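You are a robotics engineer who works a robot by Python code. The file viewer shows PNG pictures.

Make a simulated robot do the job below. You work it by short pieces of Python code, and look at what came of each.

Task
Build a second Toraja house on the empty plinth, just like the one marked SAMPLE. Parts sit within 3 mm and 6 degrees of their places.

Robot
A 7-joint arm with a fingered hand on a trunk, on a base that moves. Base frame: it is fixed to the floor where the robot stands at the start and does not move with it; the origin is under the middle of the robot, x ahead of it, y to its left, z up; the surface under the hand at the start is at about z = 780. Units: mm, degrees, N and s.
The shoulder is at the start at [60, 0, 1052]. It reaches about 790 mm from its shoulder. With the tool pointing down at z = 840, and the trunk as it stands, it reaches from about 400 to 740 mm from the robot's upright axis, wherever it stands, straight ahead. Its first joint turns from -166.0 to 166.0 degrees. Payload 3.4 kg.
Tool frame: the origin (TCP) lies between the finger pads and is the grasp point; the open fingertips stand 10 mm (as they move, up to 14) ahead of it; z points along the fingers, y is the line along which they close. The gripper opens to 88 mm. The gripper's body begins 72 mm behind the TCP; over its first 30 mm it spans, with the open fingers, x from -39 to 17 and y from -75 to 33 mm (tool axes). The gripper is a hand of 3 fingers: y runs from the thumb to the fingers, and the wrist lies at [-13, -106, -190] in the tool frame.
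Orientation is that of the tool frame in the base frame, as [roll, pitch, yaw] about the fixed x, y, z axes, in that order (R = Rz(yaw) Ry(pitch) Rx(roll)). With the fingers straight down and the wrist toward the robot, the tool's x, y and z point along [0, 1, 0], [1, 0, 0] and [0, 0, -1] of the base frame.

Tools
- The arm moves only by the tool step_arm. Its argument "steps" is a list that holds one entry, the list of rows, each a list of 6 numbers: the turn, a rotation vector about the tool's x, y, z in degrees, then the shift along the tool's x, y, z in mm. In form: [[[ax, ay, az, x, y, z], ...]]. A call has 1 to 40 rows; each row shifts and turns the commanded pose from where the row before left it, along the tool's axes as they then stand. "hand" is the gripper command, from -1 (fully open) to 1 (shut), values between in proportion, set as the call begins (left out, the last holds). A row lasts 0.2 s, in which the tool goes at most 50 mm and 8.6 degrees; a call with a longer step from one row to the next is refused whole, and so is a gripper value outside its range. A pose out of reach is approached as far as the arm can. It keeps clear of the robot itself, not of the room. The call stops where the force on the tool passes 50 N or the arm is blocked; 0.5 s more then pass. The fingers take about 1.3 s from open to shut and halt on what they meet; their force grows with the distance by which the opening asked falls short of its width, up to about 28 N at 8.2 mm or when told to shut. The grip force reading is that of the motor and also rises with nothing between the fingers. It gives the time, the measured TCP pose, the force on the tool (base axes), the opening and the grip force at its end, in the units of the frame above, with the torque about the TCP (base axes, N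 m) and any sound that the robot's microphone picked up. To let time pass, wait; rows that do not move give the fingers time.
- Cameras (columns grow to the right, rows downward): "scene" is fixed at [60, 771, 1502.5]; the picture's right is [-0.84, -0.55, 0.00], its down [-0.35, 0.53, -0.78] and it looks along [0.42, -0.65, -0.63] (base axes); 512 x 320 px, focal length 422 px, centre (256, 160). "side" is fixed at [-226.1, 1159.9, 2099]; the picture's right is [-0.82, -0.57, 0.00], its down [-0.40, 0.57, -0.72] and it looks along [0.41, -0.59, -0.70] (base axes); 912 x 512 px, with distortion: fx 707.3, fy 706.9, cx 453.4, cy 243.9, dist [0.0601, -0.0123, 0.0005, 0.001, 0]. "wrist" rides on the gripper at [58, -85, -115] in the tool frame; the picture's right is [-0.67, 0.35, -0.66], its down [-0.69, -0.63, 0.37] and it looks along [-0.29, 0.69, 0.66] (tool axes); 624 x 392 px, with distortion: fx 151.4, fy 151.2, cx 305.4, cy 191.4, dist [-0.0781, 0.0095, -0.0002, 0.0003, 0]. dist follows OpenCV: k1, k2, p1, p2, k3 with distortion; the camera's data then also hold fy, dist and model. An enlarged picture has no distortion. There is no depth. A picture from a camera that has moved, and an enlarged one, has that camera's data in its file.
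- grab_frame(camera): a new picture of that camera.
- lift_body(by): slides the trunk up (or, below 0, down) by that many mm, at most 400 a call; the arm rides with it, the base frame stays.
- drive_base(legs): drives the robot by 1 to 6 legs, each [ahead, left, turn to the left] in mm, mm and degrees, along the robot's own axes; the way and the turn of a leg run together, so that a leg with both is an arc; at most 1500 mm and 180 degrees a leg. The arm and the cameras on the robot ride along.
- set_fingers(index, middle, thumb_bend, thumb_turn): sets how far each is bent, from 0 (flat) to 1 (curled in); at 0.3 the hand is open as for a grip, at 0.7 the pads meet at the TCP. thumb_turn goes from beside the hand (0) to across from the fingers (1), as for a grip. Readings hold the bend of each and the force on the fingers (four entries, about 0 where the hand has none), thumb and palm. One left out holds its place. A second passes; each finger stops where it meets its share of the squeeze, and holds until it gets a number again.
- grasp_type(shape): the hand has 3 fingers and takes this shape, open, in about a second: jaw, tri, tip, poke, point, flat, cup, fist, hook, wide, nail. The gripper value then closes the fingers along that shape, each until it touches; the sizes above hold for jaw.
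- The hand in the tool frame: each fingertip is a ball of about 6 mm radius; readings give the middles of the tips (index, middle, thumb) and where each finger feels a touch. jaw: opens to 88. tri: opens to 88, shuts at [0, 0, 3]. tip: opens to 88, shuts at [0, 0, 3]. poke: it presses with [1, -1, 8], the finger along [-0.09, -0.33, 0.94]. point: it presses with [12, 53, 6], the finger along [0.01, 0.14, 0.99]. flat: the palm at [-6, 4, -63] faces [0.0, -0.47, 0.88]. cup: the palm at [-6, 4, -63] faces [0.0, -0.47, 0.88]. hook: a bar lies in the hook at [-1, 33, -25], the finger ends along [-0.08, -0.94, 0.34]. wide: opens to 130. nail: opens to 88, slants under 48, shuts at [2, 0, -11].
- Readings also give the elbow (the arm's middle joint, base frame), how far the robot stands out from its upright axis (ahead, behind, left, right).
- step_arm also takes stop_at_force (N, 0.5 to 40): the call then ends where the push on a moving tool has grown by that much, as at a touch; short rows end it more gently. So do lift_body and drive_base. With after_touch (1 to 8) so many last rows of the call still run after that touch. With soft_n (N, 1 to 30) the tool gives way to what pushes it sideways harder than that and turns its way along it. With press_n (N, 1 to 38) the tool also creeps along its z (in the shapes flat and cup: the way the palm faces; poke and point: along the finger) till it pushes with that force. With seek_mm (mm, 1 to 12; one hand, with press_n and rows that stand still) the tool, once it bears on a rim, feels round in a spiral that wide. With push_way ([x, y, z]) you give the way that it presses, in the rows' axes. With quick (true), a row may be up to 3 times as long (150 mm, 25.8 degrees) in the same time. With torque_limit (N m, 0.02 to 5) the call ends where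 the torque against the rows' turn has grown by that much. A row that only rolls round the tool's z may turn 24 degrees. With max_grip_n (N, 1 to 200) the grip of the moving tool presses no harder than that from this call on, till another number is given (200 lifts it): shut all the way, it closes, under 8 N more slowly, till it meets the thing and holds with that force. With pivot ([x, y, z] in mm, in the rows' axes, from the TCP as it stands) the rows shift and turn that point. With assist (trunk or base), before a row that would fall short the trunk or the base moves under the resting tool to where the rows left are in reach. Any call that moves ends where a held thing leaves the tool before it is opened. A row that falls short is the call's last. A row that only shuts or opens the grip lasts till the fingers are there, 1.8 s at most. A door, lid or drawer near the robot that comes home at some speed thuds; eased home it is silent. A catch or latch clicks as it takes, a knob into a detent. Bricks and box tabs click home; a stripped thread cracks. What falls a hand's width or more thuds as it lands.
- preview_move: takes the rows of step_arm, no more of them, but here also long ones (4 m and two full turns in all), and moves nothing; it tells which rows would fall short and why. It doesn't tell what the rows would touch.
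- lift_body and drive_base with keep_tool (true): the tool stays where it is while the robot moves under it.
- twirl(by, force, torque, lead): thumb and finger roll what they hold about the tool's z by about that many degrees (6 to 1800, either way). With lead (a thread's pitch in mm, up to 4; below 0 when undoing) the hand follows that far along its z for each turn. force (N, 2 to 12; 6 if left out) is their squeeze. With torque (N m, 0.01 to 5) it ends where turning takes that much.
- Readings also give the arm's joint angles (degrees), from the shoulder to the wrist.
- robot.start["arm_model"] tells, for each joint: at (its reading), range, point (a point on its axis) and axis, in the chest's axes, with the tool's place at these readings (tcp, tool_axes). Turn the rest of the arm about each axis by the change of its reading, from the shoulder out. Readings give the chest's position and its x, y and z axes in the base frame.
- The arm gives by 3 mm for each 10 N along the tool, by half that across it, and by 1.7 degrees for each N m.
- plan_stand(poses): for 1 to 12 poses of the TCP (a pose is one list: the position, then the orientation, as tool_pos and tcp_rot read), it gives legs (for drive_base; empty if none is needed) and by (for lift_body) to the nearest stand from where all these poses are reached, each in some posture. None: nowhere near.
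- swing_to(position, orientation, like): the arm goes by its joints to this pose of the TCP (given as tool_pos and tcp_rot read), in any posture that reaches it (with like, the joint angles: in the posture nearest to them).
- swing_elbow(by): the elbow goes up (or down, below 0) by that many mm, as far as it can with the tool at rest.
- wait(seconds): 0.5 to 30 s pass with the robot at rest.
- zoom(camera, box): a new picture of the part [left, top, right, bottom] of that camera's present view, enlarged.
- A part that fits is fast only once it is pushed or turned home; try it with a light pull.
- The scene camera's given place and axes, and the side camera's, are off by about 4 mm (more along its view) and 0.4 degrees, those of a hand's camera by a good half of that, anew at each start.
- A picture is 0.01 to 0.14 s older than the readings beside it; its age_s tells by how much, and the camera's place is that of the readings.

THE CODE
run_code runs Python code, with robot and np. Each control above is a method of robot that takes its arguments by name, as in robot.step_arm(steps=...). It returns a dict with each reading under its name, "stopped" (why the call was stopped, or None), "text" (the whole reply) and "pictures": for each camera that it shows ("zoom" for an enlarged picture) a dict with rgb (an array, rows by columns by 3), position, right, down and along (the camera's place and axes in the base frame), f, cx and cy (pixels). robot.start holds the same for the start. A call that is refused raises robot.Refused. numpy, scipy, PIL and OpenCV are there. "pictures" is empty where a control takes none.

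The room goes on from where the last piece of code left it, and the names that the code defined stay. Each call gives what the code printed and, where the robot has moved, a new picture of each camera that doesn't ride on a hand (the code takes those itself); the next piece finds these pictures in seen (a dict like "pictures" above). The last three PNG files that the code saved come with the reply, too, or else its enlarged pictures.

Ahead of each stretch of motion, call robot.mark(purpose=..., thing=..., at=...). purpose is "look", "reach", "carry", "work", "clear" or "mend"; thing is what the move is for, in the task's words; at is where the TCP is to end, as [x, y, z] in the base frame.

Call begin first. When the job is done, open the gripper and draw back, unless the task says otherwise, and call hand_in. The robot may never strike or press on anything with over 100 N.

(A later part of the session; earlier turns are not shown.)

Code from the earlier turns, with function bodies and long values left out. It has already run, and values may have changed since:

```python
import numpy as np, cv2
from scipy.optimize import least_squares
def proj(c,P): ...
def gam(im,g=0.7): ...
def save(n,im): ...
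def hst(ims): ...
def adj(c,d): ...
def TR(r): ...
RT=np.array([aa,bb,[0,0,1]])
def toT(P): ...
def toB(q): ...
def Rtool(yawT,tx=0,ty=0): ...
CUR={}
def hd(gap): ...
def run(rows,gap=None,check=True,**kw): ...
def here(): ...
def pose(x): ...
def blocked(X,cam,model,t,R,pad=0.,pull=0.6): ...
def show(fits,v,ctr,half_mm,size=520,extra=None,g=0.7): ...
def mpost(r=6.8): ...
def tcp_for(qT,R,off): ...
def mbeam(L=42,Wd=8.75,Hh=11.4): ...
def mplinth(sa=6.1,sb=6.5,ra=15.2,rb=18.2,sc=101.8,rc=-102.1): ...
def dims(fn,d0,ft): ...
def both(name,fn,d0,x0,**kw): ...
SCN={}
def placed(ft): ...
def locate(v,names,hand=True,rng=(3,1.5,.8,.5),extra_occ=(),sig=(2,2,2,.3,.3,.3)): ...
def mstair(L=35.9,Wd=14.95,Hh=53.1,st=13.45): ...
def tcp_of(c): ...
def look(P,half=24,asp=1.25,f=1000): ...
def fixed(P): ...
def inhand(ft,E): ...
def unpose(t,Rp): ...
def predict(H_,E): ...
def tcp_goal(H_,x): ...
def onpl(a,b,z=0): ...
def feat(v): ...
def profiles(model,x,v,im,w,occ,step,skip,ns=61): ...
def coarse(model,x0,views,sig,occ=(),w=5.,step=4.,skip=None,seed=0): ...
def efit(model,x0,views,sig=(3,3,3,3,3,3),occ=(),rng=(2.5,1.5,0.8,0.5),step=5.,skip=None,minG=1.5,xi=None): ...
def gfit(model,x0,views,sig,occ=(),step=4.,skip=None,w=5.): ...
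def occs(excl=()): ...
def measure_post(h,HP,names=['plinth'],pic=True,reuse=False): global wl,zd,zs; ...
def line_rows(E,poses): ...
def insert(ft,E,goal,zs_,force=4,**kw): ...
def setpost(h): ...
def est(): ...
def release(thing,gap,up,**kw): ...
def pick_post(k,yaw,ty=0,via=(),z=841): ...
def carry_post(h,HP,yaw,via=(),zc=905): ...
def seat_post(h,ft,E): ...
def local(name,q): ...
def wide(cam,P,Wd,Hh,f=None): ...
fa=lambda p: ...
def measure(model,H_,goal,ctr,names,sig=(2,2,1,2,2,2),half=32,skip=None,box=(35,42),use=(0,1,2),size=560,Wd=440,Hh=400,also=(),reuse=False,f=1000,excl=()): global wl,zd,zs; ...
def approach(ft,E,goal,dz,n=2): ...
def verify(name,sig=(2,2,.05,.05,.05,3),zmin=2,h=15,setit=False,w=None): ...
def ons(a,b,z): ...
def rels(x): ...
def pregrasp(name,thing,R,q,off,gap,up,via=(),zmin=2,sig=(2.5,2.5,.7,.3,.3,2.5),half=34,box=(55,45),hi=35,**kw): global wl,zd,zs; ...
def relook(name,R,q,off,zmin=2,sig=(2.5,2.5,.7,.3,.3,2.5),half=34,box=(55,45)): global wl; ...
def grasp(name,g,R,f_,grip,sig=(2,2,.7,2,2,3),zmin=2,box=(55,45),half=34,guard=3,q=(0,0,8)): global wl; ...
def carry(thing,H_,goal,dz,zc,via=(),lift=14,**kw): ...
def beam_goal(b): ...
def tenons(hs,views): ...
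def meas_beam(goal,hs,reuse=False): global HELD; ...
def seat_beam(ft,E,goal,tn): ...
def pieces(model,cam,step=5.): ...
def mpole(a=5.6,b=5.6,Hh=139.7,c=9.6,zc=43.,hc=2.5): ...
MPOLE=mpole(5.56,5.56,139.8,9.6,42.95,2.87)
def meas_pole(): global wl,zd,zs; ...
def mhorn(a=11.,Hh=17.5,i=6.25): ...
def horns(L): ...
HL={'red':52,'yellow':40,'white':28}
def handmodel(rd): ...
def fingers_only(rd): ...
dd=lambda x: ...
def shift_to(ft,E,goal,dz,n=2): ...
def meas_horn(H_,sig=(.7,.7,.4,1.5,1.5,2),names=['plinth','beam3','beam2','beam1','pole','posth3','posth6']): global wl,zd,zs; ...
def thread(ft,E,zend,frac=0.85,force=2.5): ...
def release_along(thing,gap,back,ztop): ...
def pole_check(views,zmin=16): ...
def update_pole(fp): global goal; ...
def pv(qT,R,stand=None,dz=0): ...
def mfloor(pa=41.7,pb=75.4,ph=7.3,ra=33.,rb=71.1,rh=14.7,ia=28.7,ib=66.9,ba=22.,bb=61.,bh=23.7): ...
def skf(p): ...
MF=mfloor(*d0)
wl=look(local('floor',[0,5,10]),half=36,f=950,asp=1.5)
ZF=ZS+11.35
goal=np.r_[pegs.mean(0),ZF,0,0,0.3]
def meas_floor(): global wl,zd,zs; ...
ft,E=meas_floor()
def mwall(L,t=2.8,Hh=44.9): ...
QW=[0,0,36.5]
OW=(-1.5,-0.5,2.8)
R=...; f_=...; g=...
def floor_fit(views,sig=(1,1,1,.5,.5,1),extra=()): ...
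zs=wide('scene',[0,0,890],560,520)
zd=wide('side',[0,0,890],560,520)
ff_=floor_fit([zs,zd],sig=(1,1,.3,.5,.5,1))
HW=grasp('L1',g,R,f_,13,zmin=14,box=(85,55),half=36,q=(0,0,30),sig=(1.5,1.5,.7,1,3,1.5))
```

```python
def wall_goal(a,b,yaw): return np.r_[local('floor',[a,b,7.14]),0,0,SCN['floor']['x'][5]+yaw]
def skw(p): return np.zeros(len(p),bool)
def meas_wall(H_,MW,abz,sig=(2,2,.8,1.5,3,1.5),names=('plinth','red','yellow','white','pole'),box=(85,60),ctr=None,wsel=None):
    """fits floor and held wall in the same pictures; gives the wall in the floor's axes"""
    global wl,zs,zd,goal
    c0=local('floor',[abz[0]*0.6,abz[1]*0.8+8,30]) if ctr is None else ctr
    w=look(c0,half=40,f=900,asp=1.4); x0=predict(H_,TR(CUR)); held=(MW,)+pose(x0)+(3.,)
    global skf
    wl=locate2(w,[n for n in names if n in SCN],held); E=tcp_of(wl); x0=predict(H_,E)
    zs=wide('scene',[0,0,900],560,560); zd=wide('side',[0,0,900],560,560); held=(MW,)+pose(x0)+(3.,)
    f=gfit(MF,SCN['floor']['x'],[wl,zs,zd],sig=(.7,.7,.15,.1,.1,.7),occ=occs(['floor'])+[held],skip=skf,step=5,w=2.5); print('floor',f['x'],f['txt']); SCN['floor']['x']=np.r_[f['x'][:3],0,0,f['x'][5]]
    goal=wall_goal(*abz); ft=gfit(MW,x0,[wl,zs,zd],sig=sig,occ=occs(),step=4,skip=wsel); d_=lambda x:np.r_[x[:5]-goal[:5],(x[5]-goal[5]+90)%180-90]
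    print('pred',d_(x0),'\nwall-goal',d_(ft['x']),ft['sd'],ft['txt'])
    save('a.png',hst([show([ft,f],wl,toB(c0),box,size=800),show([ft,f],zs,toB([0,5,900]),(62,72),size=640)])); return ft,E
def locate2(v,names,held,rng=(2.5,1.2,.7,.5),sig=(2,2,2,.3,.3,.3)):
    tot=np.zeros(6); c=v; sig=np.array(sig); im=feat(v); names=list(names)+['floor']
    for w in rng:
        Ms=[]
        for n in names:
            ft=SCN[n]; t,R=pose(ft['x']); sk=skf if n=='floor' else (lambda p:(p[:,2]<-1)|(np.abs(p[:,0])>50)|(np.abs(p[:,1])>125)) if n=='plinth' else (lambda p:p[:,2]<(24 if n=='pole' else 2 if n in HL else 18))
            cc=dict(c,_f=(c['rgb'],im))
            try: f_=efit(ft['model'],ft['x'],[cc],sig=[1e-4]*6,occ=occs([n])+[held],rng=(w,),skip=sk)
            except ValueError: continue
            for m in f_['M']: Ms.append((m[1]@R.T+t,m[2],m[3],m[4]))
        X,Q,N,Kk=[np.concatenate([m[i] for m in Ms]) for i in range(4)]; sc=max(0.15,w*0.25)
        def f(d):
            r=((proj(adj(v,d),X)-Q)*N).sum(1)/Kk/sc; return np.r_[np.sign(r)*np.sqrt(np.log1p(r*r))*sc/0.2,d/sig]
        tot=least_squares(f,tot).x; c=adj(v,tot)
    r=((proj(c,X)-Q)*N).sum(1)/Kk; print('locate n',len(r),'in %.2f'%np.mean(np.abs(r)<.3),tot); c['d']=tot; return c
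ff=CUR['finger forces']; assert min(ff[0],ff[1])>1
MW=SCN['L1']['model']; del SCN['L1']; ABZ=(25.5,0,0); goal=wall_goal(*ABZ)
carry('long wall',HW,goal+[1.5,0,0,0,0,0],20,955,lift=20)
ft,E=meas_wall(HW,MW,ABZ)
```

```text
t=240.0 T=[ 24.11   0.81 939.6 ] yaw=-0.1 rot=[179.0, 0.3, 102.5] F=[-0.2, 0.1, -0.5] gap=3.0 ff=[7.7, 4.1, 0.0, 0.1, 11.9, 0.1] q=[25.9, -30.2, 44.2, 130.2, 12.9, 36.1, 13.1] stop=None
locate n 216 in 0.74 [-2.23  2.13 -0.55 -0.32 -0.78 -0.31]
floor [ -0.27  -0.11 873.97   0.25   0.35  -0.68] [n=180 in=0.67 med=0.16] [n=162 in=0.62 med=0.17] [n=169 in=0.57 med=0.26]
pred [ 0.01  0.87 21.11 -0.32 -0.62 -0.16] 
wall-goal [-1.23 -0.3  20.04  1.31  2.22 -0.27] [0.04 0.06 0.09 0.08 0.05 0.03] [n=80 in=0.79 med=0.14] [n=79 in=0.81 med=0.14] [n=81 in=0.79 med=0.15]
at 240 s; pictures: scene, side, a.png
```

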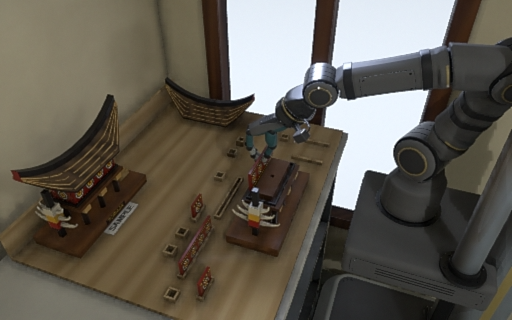

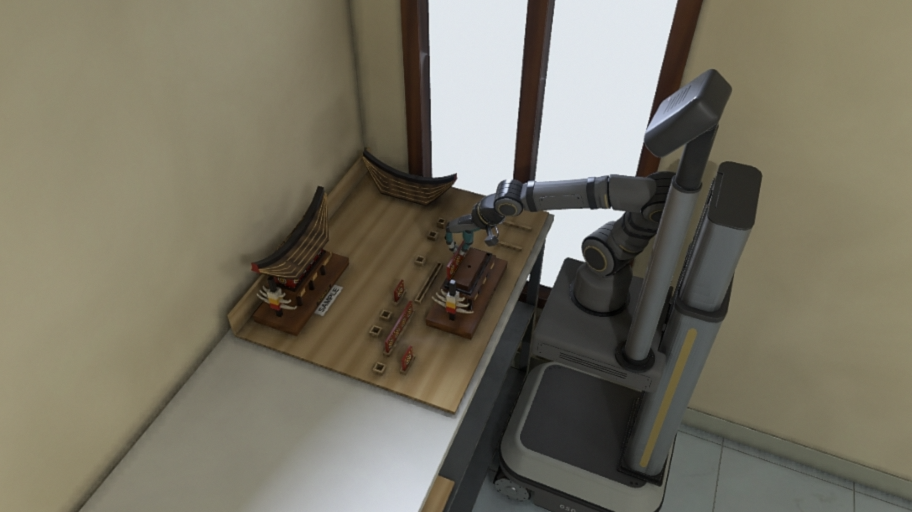

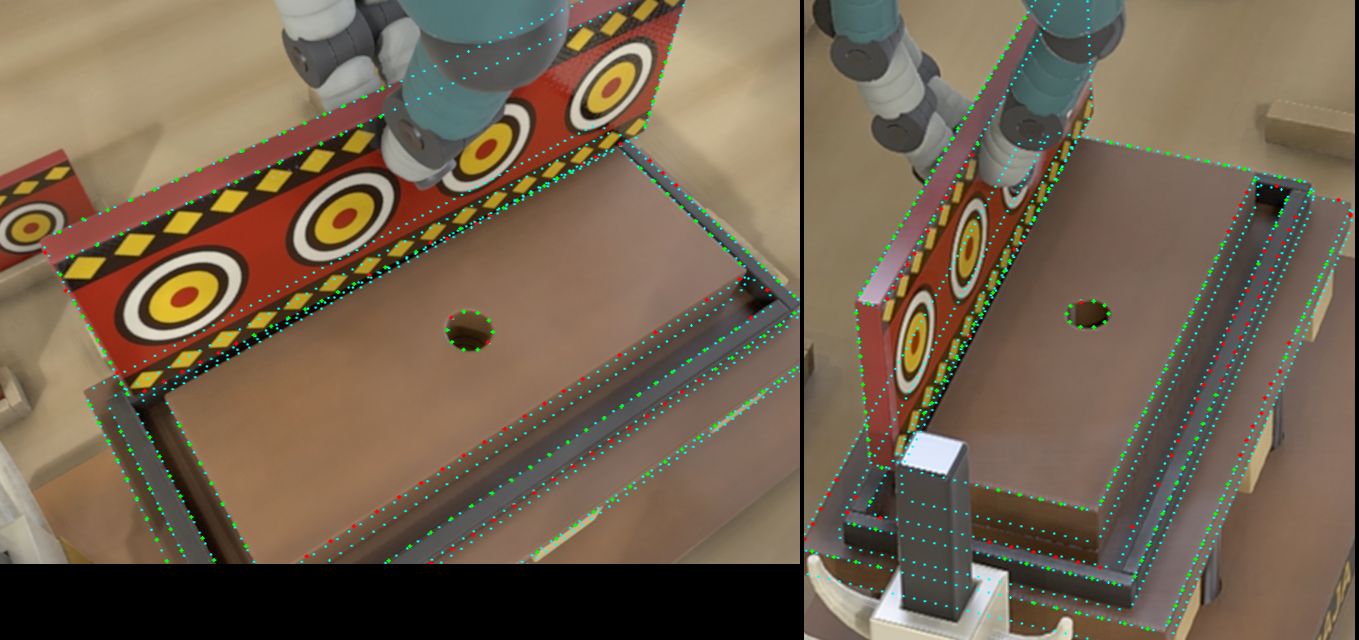

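```python
def part_path(ft,E,xs,**kw):
    H_=inhand(ft,E); z0=CUR['tool_pos'][2]; r=run(line_rows(E,[tcp_goal(H_,x) for x in xs]),**kw); print('part z above goal ~',round(ft['x'][2]+r['tool_pos'][2]-z0-goal[2],1)); return H_
HW=part_path(ft,E,[goal+[1.4,0,dz,0,0,0] for dz in (19.5,18,14.5,11.5,9.7)],stop_at_force=3)
ft,E=meas_wall(HW,MW,ABZ,wsel=lambda p:p[:,2]<8)
```

```text
t=241.6 T=[ 28.01   1.78 928.7 ] yaw=-0.2 rot=[176.8, 1.6, 102.4] F=[0.1, -0.1, -0.3] gap=3.0 ff=[7.8, 4.2, 0.0, 0.1, 11.8, 0.0] q=[25.1, -30.2, 46.0, 132.6, 9.1, 31.9, 17.4] stop=None
part z above goal ~ 9.1
locate n 241 in 0.73 [-1.22  0.48 -0.84 -0.01 -0.5   0.16]
floor [  0.06  -0.01 874.05   0.24   0.08  -0.34] [n=206 in=0.82 med=0.13] [n=172 in=0.62 med=0.20] [n=183 in=0.63 med=0.17]
pred [ 4.42 -0.59  8.24  0.35  0.23 -0.23] 
wall-goal [ 1.45  0.03  9.08 -0.05  0.01 -0.59] [0.11 0.08 0.14 0.12 0.19 0.03] [n=45 in=0.93 med=0.10] [n=50 in=0.82 med=0.11] [n=50 in=0.78 med=0.11]
at 242 s; pictures: scene, side, a.png
```

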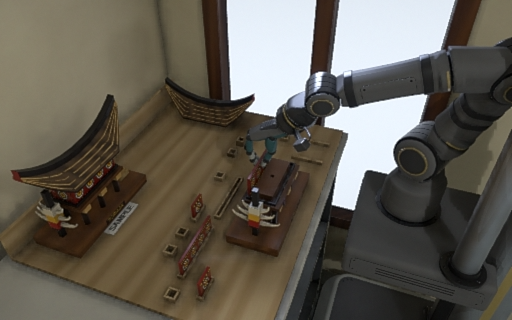

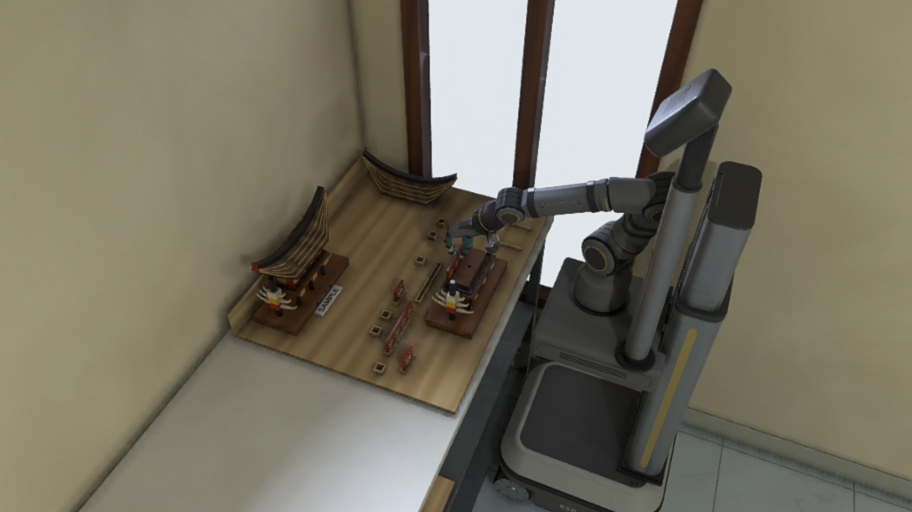

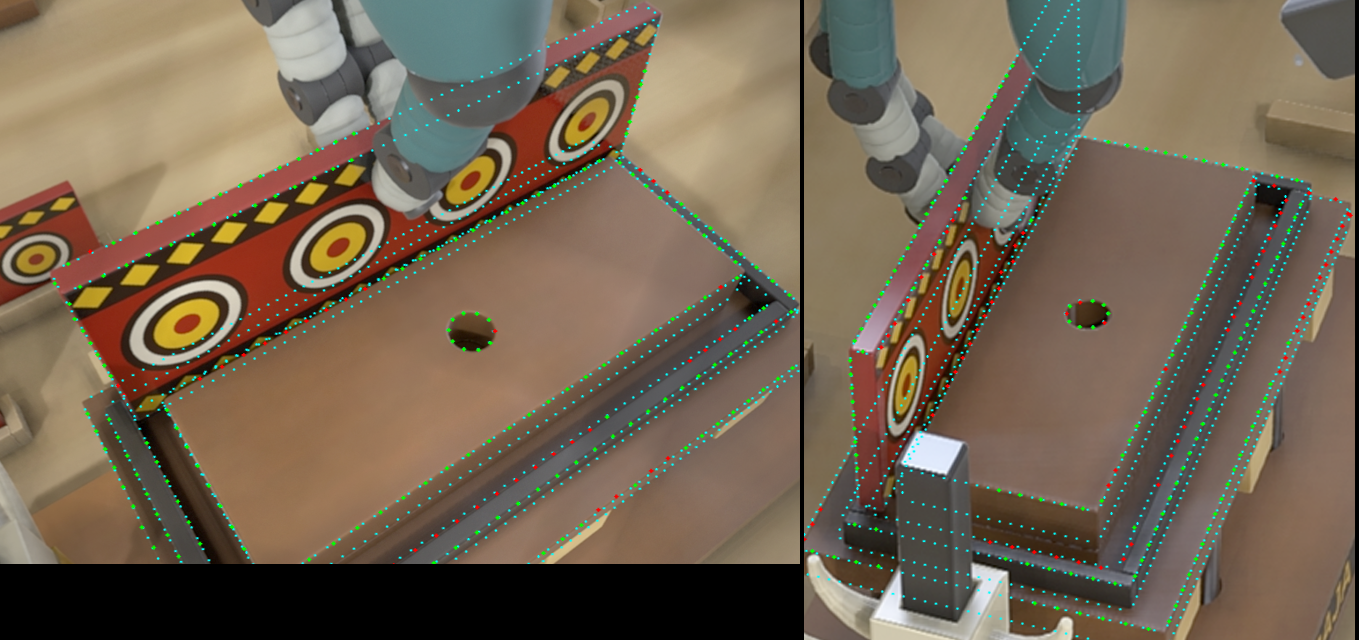

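```python
HW=part_path(ft,E,[goal+[da,0,dz,0,0,0] for da,dz in ((-0.7,9),(-0.7,8.2),(-0.7,7),(-0.6,5.5),(-0.4,3),(-0.3,0.5),(-0.3,-1.5))],stop_at_force=3.5)
ft,E=meas_wall(HW,MW,ABZ,wsel=lambda p:p[:,2]<10,sig=(2,2,2,1.5,3,1.5))
```

```text
t=243.8 T=[ 24.04   3.7  921.2 ] yaw=0.4 rot=[176.7, 1.6, 103.0] F=[0.0, 0.1, 0.8] gap=1.9 ff=[7.1, 4.9, 0.0, 0.0, 12.0, 0.0] q=[24.6, -30.1, 46.2, 134.0, 9.2, 30.3, 17.4] stop=stopped in row 7: the force on the tool changed by as much as was asked; the commanded pose now lies on the row's line, as far along as the tool got
part z above goal ~ 1.6
locate n 190 in 0.70 [-0.53  0.76 -1.17 -0.27 -0.38  0.27]
floor [ -0.2    0.04 873.85   0.15   0.08  -0.41] [n=155 in=0.67 med=0.18] [n=156 in=0.69 med=0.15] [n=162 in=0.71 med=0.14]
pred [-1.79  1.64  1.38 -0.28  0.09  0.2 ] 
wall-goal [-0.62 -0.03  3.19 -0.99 -1.07 -0.11] [0.12 0.08 0.13 0.12 0.17 0.06] [n=40 in=1.00 med=0.04] [n=53 in=0.81 med=0.12] [n=51 in=0.75 med=0.14]
at 244 s; pictures: scene, side, a.png
```

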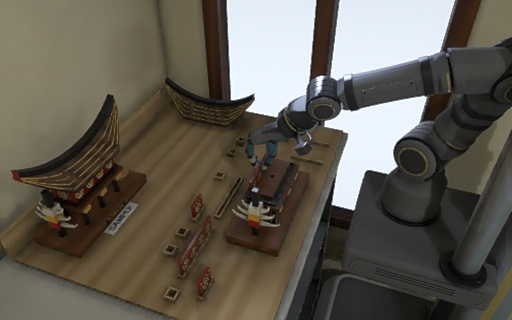

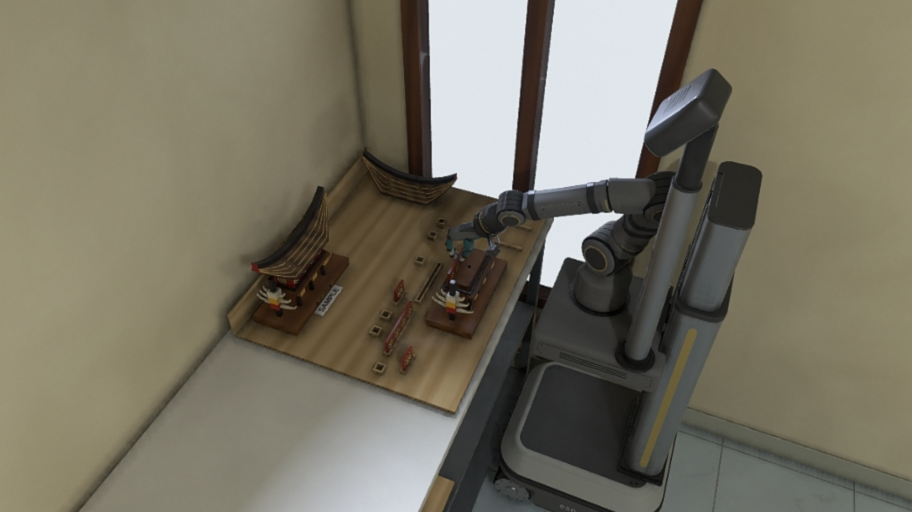

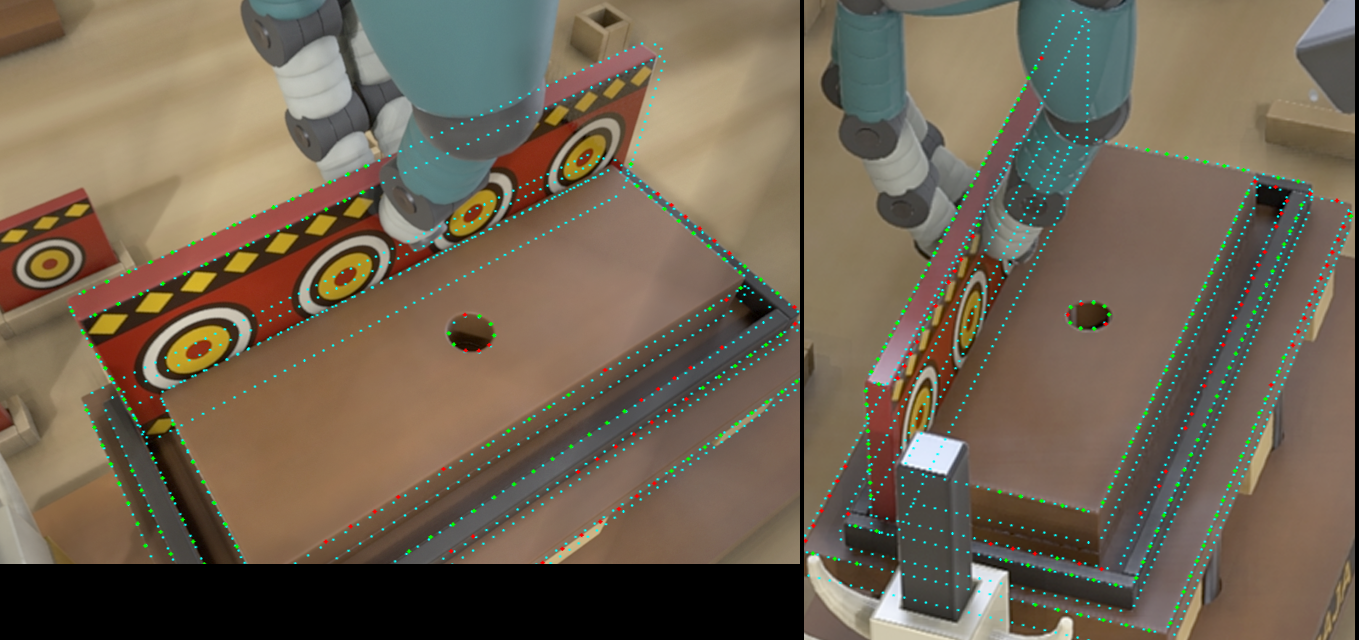

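```python
x0=goal+[0,0,2,1,0,0]
for x0 in (goal+[0,0,0,0,-1,0],goal+[0,1,3.5,3,-1,0]):
    f=gfit(MW,x0,[wl,zs,zd],sig=(1,1,1.5,1.5,2,1),occ=[fingers_only(CUR),(MF,)+pose(SCN['floor']['x']),(MPOLE,)+pose(SCN['pole']['x'])],step=3); print(f['x']-goal,f['txt'])
    if x0[3]==0: fA=f
seat=dict(x=goal,model=MW)
save('a.png',hst([show([seat],wl,toB(local('floor',[25,62,22])),(26,32),size=640),show([seat],wl,toB(local('floor',[25,-58,32])),(26,32),size=640),show([seat],zs,toB(local('floor',[25,62,28])),(18,28),size=640)]))
```

```text
[-0.66 -0.05  3.22 -1.03 -1.03 -0.13] [n=53 in=0.98 med=0.04] [n=70 in=0.77 med=0.11] [n=72 in=0.72 med=0.15]
[-0.67 -0.04  3.23 -1.02 -1.04 -0.13] [n=53 in=0.98 med=0.04] [n=71 in=0.76 med=0.11] [n=72 in=0.72 med=0.15]
at 244 s; pictures: a.png
```

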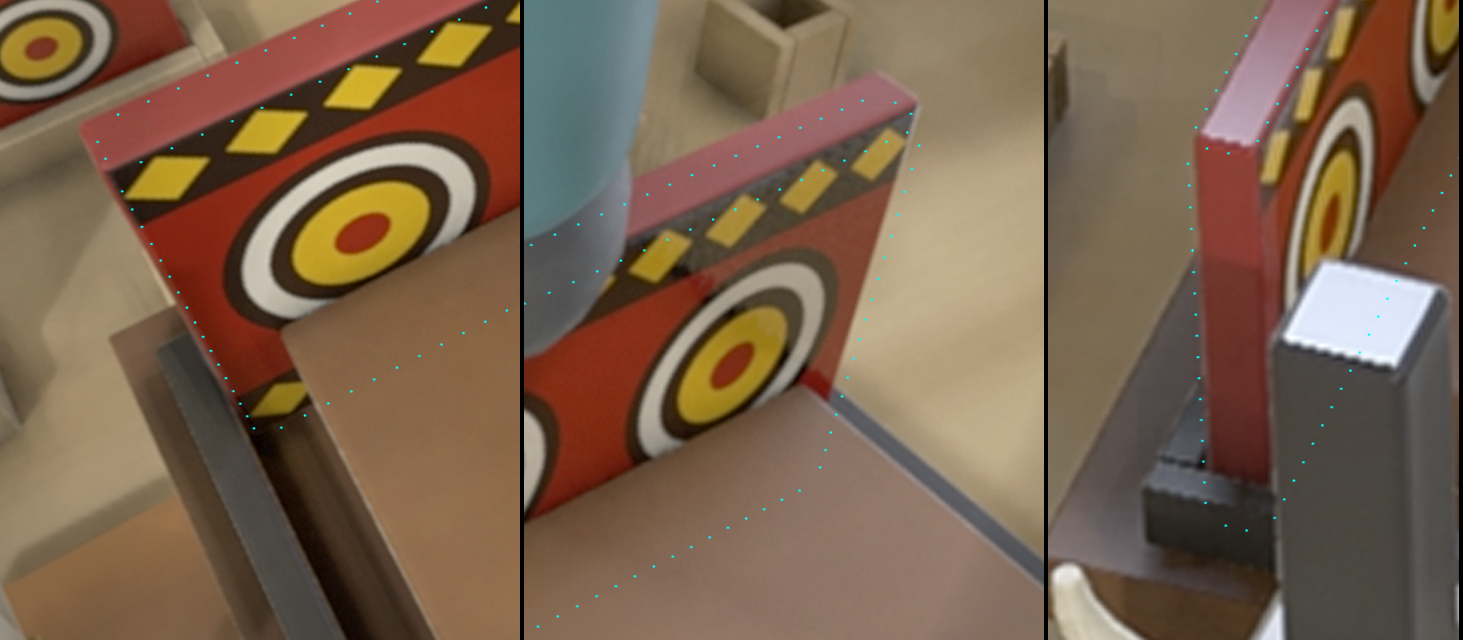

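```python
release('long wall',20,26); SCN['wallF']=dict(x=goal.copy(),model=MW)
def check_wall(name,abz,ctr=None,box=(85,60)):
    global wl,zs,zd
    c0=local('floor',[abz[0]*0.6,abz[1]*0.8+8,30]) if ctr is None else ctr
    w=look(c0,half=40,f=900,asp=1.4); wl=locate2(w,[n for n in ('plinth','red','yellow','white','pole') if n in SCN],([],np.zeros(3),np.eye(3)))
    zs=wide('scene',[0,0,900],560,560); zd=wide('side',[0,0,900],560,560); g_=wall_goal(*abz)
    f=gfit(SCN[name]['model'],g_,[wl,zs,zd],sig=(.7,.7,2,1.5,1.5,.5),occ=occs([name]),step=3,skip=lambda p:p[:,2]<10); print(name,f['x']-g_,f['sd'],f['txt']); SCN[name]['x']=f['x']
    save('a.png',hst([show([f],wl,toB(c0),box,size=800),show([f],zs,toB([0,5,900]),(62,72),size=640)])); return f
f=check_wall('wallF',ABZ)
```

```text
t=246.1 T=[ 25.79   2.38 947.1 ] yaw=0.4 rot=[176.7, 1.6, 103.0] F=[0.0, 0.2, -0.6] gap=20.0 ff=[0.1, 0.0, 0.1, 0.1, 0.1, 0.1] q=[23.1, -31.1, 43.1, 130.6, 9.3, 35.2, 15.9] stop=None
locate n 259 in 0.71 [-1.03  1.24 -0.53 -0.07 -0.78 -0.03]
wallF [ 0.07  0.19  1.6  -0.13 -1.06  0.18] [0.12 0.07 0.1  0.07 0.18 0.03] [n=76 in=0.91 med=0.08] [n=78 in=0.82 med=0.09] [n=76 in=0.75 med=0.13]
at 246 s; pictures: scene, side, a.png
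```

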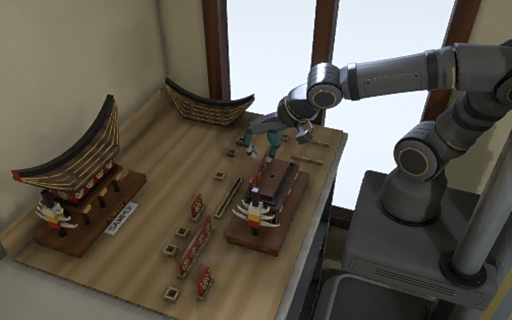

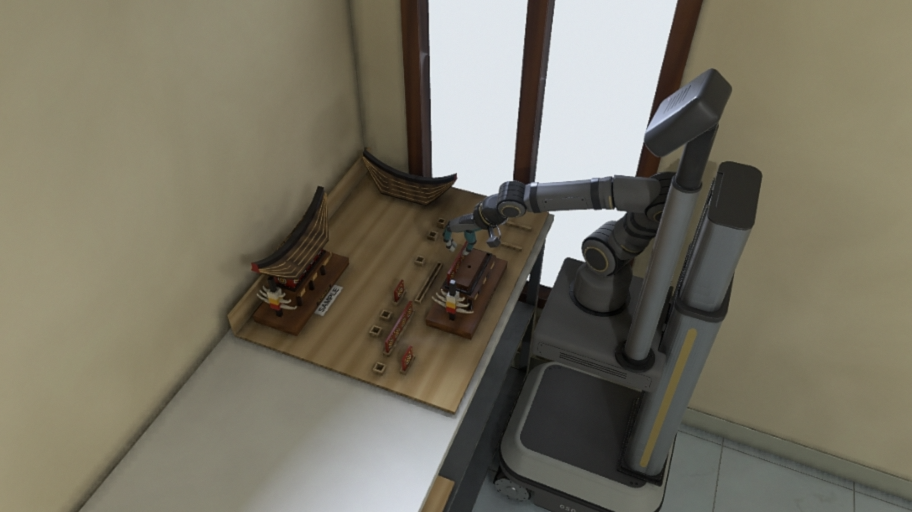

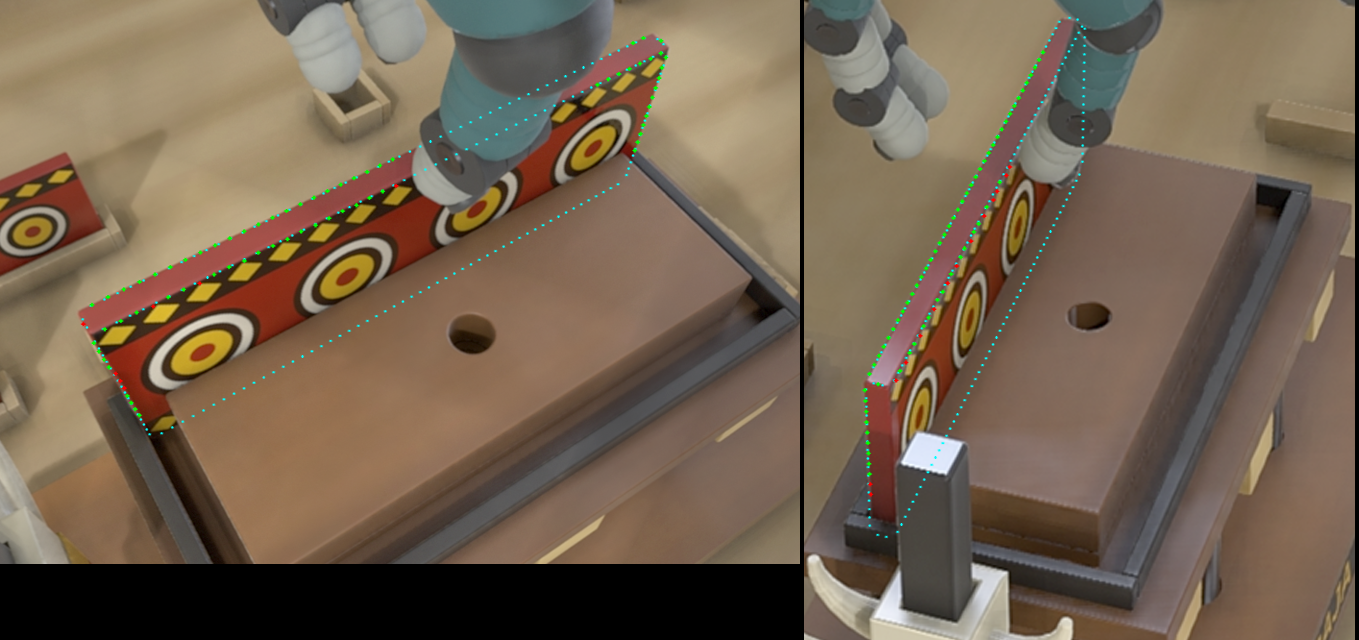

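```python
R=Rtool(0,0,26); QS=[0,-7.5,36.3]
g,R,f_=pregrasp('S2','short wall',R,QS,(-1.8,0,2.8),22,22,via=[([62,70,968],Rtool(0,0,4)),([60,190,955],None)],zmin=14,half=30,box=(50,42),hi=40,sig=(2.5,2.5,.7,.3,.3,1))
```

```text
t=248.6 T=[ 47.17 241.09 858.2 ] yaw=0.1 rot=[-180.0, -26.0, 102.7] F=[0.9, 0.0, -0.1] gap=21.8 ff=[0.1, 0.0, 0.0, 0.0, 0.0, 0.0] q=[83.1, -24.9, 125.9, 112.5, 23.7, 10.8, 40.1] stop=None
S2 by reading [-0.86 -0.57  0.14 -0.05 -0.08  0.22] [0.48 0.18 0.67 0.22 0.29 0.47] [n=20 in=1.00 med=0.04]
to go [  0.85  -0.57 -23.54] [[4.2, 17.1, 3.5], [-10.2, 17.2, 2.9], [-0.2, -18.1, 3.8]]
at 249 s; pictures: scene, side, a.png
```

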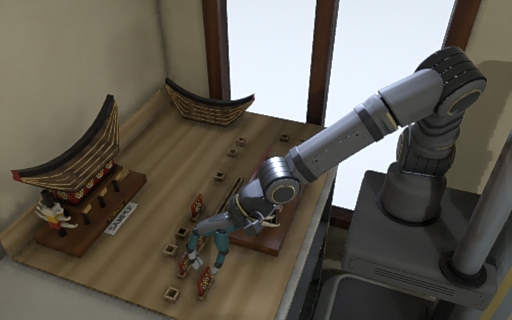

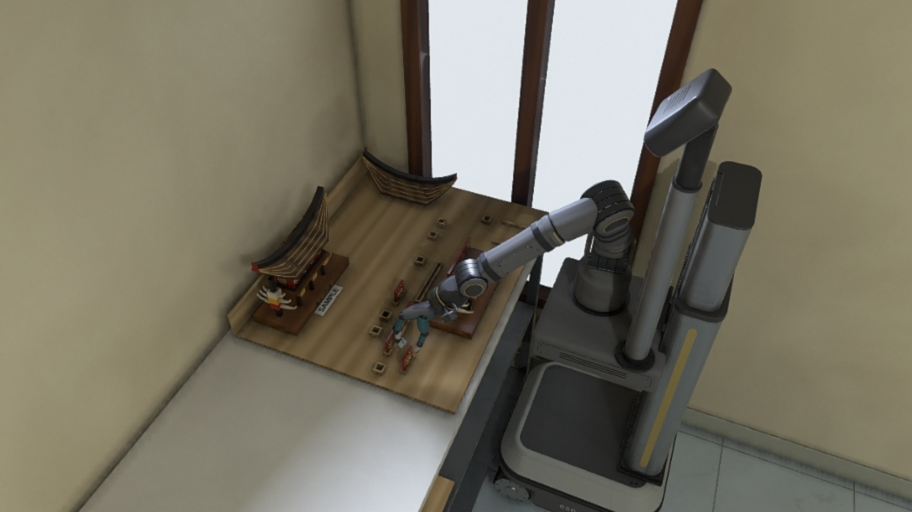

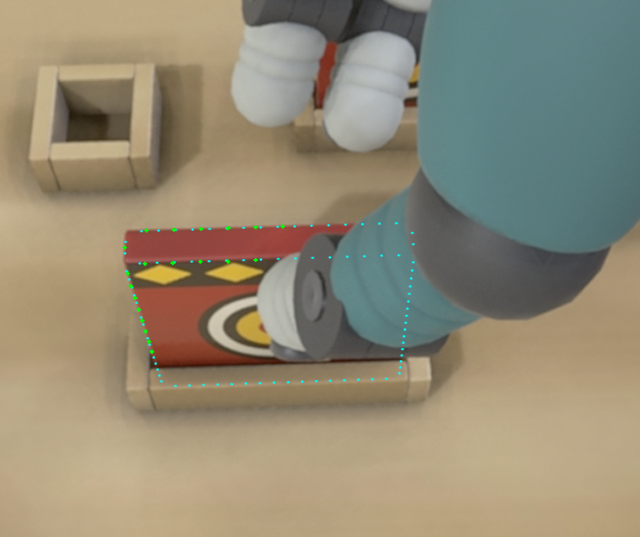

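```python
import inspect
print(TR(CUR)); print('g',g,'f_',f_); print(np.round(R,3))
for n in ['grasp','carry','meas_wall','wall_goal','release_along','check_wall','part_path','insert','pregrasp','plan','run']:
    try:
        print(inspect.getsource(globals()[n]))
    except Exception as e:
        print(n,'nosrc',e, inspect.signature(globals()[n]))
print({k:np.round(v['x'],2) for k,v in SCN.items()})
```

```text
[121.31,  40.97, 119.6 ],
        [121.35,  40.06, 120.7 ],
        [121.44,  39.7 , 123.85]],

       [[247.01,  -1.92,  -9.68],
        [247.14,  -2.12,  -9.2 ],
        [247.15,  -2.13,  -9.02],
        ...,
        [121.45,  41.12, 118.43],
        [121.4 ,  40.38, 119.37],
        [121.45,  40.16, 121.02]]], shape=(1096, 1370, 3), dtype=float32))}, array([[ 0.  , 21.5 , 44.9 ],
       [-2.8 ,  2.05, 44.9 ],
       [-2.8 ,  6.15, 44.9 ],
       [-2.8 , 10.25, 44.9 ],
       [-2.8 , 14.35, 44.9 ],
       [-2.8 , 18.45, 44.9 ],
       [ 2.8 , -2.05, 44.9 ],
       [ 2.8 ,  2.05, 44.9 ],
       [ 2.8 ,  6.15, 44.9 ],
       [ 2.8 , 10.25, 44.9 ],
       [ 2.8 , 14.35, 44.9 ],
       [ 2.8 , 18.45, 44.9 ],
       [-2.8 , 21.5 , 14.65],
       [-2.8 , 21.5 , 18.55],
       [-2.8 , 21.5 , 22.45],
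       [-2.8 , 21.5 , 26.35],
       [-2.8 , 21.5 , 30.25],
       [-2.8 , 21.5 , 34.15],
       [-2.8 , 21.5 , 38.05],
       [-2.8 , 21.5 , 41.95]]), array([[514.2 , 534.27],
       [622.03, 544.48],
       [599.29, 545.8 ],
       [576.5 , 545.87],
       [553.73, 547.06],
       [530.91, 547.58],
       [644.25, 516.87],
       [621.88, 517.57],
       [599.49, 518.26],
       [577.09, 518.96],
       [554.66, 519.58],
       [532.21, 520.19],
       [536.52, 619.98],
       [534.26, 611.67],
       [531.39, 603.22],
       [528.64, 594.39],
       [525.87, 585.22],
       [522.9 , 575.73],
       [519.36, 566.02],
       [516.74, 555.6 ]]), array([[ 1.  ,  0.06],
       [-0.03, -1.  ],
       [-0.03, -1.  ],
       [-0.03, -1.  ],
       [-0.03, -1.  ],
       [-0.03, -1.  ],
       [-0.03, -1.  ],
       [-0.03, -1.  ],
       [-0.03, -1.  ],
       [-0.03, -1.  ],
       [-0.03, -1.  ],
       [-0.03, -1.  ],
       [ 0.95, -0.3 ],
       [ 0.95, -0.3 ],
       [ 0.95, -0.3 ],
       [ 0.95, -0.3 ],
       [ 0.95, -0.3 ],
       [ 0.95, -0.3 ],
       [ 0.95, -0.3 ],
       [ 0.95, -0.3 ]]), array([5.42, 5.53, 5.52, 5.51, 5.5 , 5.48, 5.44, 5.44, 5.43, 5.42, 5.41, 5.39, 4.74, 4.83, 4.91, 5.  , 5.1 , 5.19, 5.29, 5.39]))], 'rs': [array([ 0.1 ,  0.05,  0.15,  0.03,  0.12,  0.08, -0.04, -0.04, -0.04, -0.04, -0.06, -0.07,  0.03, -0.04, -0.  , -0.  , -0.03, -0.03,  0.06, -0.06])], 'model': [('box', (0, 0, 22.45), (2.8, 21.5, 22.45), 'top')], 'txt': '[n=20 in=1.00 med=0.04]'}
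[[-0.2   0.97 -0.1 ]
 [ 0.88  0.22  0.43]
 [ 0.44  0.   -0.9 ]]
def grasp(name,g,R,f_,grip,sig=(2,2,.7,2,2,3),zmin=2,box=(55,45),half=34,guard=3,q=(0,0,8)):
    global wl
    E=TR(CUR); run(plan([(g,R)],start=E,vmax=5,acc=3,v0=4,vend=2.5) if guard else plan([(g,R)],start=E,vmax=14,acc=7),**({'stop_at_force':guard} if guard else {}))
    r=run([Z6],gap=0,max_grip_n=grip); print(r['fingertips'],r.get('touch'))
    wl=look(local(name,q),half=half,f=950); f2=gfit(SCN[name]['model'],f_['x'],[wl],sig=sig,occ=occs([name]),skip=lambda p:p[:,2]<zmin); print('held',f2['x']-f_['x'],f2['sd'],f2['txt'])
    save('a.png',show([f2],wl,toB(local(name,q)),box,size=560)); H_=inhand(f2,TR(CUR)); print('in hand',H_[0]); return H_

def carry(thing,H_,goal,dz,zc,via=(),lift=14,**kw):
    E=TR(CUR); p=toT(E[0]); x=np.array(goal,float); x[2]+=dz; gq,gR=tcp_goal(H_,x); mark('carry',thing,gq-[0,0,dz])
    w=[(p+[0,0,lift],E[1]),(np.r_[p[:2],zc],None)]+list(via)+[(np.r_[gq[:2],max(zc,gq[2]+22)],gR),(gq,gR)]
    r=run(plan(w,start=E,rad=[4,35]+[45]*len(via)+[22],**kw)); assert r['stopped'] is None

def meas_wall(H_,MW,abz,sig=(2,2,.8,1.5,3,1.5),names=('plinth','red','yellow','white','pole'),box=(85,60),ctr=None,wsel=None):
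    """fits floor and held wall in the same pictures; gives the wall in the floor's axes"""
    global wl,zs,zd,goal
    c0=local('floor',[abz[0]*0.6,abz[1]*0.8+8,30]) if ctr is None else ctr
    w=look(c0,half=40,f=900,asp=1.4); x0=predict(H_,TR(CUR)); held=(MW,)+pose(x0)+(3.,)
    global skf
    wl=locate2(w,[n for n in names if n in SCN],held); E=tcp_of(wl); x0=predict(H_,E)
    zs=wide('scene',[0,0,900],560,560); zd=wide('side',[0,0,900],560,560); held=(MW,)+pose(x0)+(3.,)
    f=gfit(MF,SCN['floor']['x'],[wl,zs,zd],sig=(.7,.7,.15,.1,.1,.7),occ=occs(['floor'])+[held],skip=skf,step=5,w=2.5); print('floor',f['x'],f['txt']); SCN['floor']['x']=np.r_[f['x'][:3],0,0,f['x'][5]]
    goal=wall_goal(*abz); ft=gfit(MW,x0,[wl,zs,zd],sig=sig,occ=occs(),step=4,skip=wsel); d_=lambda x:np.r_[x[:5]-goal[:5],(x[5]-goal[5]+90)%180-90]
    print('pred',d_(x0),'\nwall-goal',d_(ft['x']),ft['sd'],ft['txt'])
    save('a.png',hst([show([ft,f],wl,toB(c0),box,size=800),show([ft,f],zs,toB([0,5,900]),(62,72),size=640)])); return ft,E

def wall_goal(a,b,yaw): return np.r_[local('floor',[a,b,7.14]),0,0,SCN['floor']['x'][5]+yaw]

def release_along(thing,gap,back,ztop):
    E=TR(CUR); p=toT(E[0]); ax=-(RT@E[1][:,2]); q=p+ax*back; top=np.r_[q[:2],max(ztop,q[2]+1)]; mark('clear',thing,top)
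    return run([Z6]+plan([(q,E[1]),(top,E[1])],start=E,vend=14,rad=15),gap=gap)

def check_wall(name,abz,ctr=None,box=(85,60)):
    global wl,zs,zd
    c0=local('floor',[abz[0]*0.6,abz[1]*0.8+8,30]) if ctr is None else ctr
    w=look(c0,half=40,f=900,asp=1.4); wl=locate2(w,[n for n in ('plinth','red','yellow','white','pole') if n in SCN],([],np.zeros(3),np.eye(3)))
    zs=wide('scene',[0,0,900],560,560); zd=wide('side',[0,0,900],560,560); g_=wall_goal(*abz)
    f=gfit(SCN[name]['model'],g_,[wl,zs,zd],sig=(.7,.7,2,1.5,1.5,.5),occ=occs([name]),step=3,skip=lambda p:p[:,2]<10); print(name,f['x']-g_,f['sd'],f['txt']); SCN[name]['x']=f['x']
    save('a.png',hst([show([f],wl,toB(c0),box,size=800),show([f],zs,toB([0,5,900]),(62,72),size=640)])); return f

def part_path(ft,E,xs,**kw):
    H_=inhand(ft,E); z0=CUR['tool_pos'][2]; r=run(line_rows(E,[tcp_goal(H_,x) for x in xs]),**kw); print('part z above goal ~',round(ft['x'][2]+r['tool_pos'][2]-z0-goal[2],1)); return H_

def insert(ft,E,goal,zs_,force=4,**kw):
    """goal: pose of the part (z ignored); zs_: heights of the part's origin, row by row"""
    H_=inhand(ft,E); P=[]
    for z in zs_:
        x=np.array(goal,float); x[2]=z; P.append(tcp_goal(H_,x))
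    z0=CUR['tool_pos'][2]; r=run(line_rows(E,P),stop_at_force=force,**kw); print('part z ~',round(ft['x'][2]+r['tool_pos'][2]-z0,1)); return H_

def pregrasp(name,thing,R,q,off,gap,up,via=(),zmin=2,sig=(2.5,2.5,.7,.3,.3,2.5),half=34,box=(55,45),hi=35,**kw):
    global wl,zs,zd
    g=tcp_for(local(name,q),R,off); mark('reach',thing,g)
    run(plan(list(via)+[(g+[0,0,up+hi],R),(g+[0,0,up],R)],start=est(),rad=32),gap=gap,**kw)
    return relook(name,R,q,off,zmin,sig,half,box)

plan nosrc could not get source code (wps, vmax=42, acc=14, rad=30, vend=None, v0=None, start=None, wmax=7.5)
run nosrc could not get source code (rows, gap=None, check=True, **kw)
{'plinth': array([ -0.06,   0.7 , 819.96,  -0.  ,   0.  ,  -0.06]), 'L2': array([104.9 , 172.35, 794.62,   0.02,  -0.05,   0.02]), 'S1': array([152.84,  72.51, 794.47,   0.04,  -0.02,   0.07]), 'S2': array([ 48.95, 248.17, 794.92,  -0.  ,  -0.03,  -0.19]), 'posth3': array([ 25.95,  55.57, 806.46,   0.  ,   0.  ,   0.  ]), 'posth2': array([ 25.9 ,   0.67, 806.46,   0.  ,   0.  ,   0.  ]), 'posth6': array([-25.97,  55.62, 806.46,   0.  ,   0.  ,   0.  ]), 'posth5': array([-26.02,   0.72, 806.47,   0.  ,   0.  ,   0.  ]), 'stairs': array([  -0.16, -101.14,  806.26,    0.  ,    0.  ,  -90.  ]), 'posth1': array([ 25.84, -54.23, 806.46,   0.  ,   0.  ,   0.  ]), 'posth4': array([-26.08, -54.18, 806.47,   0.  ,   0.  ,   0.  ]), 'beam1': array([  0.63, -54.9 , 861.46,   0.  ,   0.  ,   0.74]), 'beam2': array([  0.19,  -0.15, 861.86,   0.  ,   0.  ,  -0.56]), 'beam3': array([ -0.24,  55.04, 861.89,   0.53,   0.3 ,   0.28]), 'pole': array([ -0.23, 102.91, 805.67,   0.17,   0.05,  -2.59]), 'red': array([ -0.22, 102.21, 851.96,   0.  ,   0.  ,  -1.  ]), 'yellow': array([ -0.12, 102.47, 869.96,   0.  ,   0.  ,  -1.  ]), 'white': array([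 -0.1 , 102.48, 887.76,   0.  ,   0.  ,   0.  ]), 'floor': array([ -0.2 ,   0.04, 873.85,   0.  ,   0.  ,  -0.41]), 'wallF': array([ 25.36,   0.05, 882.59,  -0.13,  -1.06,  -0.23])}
at 249 s; pictures: none, as the robot has not moved
```

```python
E=TR(CUR); print(toT(E[0])); print('g',g); print(f_['x'],f_['sd'])
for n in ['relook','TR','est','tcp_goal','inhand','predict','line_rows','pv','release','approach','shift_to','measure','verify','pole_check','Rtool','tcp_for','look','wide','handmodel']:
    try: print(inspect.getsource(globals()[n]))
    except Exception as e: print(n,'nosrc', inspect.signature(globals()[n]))
Rg=R
def wristT(q,R): return q+ (RT@R)@np.array([-13,-106,-190.])
print('wrist now',wristT(toT(E[0]),E[1]),'at grasp',wristT(g,R), 'elbow',toT(np.array(CUR['elbow'])) if 'elbow' in CUR else [k for k in CUR])
a=robot.grab_frame(camera='side')['pictures']['side']['rgb']; b=robot.grab_frame(camera='scene')['pictures']['scene']['rgb']
zs=wide('scene',[0,130,900],700,560); zd=wide('side',[0,130,900],700,560)
save('a.png',hst([a,b]))
```

```text
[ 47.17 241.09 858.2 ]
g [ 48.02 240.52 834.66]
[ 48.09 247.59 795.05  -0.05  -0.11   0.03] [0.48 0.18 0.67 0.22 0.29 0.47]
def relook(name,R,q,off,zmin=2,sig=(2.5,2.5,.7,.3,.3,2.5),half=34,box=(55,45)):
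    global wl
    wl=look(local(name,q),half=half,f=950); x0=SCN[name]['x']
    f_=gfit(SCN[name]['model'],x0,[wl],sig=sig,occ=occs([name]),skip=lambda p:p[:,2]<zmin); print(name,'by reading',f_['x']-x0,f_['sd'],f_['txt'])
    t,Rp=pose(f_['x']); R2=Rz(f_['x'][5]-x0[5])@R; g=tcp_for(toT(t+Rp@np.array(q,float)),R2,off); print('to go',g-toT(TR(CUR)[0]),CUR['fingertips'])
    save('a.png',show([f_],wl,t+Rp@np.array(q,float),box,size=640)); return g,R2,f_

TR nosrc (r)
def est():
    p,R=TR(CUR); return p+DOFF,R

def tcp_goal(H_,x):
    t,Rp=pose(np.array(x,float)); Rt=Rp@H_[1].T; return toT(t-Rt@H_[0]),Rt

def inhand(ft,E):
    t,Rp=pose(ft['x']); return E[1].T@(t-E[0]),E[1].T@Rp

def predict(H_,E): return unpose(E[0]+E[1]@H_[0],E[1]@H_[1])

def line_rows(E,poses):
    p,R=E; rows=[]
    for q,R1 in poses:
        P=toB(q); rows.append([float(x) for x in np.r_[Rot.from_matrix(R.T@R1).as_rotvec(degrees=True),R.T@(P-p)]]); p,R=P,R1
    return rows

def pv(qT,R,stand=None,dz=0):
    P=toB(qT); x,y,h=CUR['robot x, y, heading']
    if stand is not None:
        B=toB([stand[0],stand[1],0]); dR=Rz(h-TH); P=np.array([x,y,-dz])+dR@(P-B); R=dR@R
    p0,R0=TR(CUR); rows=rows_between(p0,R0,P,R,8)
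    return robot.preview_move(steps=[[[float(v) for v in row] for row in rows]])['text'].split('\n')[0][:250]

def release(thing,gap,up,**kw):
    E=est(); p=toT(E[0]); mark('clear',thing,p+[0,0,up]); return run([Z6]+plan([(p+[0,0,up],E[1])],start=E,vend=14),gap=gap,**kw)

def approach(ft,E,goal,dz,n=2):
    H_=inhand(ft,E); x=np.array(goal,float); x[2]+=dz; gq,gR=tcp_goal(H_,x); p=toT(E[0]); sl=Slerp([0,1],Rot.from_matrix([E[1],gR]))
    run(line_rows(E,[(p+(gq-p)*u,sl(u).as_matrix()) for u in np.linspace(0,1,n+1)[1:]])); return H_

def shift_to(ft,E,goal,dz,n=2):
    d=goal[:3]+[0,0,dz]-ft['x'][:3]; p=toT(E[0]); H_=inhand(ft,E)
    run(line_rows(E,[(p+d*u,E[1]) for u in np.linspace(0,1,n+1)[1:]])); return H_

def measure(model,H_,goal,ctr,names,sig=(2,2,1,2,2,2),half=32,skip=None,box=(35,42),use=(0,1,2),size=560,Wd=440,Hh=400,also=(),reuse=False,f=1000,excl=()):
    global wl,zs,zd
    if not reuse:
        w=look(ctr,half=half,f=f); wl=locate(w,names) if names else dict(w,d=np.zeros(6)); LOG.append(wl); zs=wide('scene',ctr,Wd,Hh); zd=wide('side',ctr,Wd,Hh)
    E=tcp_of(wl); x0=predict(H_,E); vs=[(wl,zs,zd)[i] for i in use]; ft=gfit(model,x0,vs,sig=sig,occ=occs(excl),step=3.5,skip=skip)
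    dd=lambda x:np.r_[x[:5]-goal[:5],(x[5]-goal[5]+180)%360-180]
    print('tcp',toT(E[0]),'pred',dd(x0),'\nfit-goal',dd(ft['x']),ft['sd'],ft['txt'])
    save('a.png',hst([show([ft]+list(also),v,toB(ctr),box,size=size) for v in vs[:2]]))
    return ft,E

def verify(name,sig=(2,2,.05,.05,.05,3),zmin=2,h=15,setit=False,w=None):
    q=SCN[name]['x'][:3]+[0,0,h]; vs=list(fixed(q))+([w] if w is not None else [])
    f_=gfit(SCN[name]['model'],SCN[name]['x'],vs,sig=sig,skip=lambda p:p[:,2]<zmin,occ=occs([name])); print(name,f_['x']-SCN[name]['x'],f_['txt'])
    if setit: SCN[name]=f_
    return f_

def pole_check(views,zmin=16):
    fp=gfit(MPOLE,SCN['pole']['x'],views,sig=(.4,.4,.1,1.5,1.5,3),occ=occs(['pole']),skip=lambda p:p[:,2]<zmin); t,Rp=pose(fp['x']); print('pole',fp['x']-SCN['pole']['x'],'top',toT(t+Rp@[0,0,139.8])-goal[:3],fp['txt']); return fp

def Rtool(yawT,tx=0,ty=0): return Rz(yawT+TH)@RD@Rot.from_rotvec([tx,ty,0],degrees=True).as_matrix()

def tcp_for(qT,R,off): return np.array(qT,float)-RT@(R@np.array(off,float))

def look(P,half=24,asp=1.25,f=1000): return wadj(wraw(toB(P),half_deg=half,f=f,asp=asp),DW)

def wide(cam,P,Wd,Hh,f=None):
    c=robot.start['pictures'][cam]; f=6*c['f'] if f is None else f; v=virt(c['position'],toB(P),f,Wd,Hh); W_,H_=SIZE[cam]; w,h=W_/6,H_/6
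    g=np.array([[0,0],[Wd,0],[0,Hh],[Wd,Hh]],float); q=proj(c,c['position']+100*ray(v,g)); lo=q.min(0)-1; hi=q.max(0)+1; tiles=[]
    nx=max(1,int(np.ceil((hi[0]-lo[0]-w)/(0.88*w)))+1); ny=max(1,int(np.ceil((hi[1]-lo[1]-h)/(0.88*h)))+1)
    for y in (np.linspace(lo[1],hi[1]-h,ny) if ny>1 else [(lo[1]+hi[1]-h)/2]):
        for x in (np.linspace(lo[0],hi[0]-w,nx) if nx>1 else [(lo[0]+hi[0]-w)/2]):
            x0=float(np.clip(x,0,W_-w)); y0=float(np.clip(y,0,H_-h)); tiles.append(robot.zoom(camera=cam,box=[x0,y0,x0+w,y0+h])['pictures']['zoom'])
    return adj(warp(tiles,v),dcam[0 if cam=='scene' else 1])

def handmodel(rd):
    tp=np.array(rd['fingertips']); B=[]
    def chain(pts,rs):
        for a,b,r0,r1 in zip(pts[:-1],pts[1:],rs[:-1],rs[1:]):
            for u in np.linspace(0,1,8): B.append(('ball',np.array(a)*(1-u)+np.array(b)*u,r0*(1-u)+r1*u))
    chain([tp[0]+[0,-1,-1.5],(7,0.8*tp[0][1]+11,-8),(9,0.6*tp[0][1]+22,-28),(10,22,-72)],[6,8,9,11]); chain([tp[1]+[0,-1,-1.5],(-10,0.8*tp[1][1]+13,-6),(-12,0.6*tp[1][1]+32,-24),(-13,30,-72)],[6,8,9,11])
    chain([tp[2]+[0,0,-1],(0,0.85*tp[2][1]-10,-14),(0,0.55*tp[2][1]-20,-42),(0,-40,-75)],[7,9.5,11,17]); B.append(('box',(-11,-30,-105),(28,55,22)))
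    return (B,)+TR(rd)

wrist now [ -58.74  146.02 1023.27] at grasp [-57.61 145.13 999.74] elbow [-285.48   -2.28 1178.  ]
at 249 s; pictures: a.png
```

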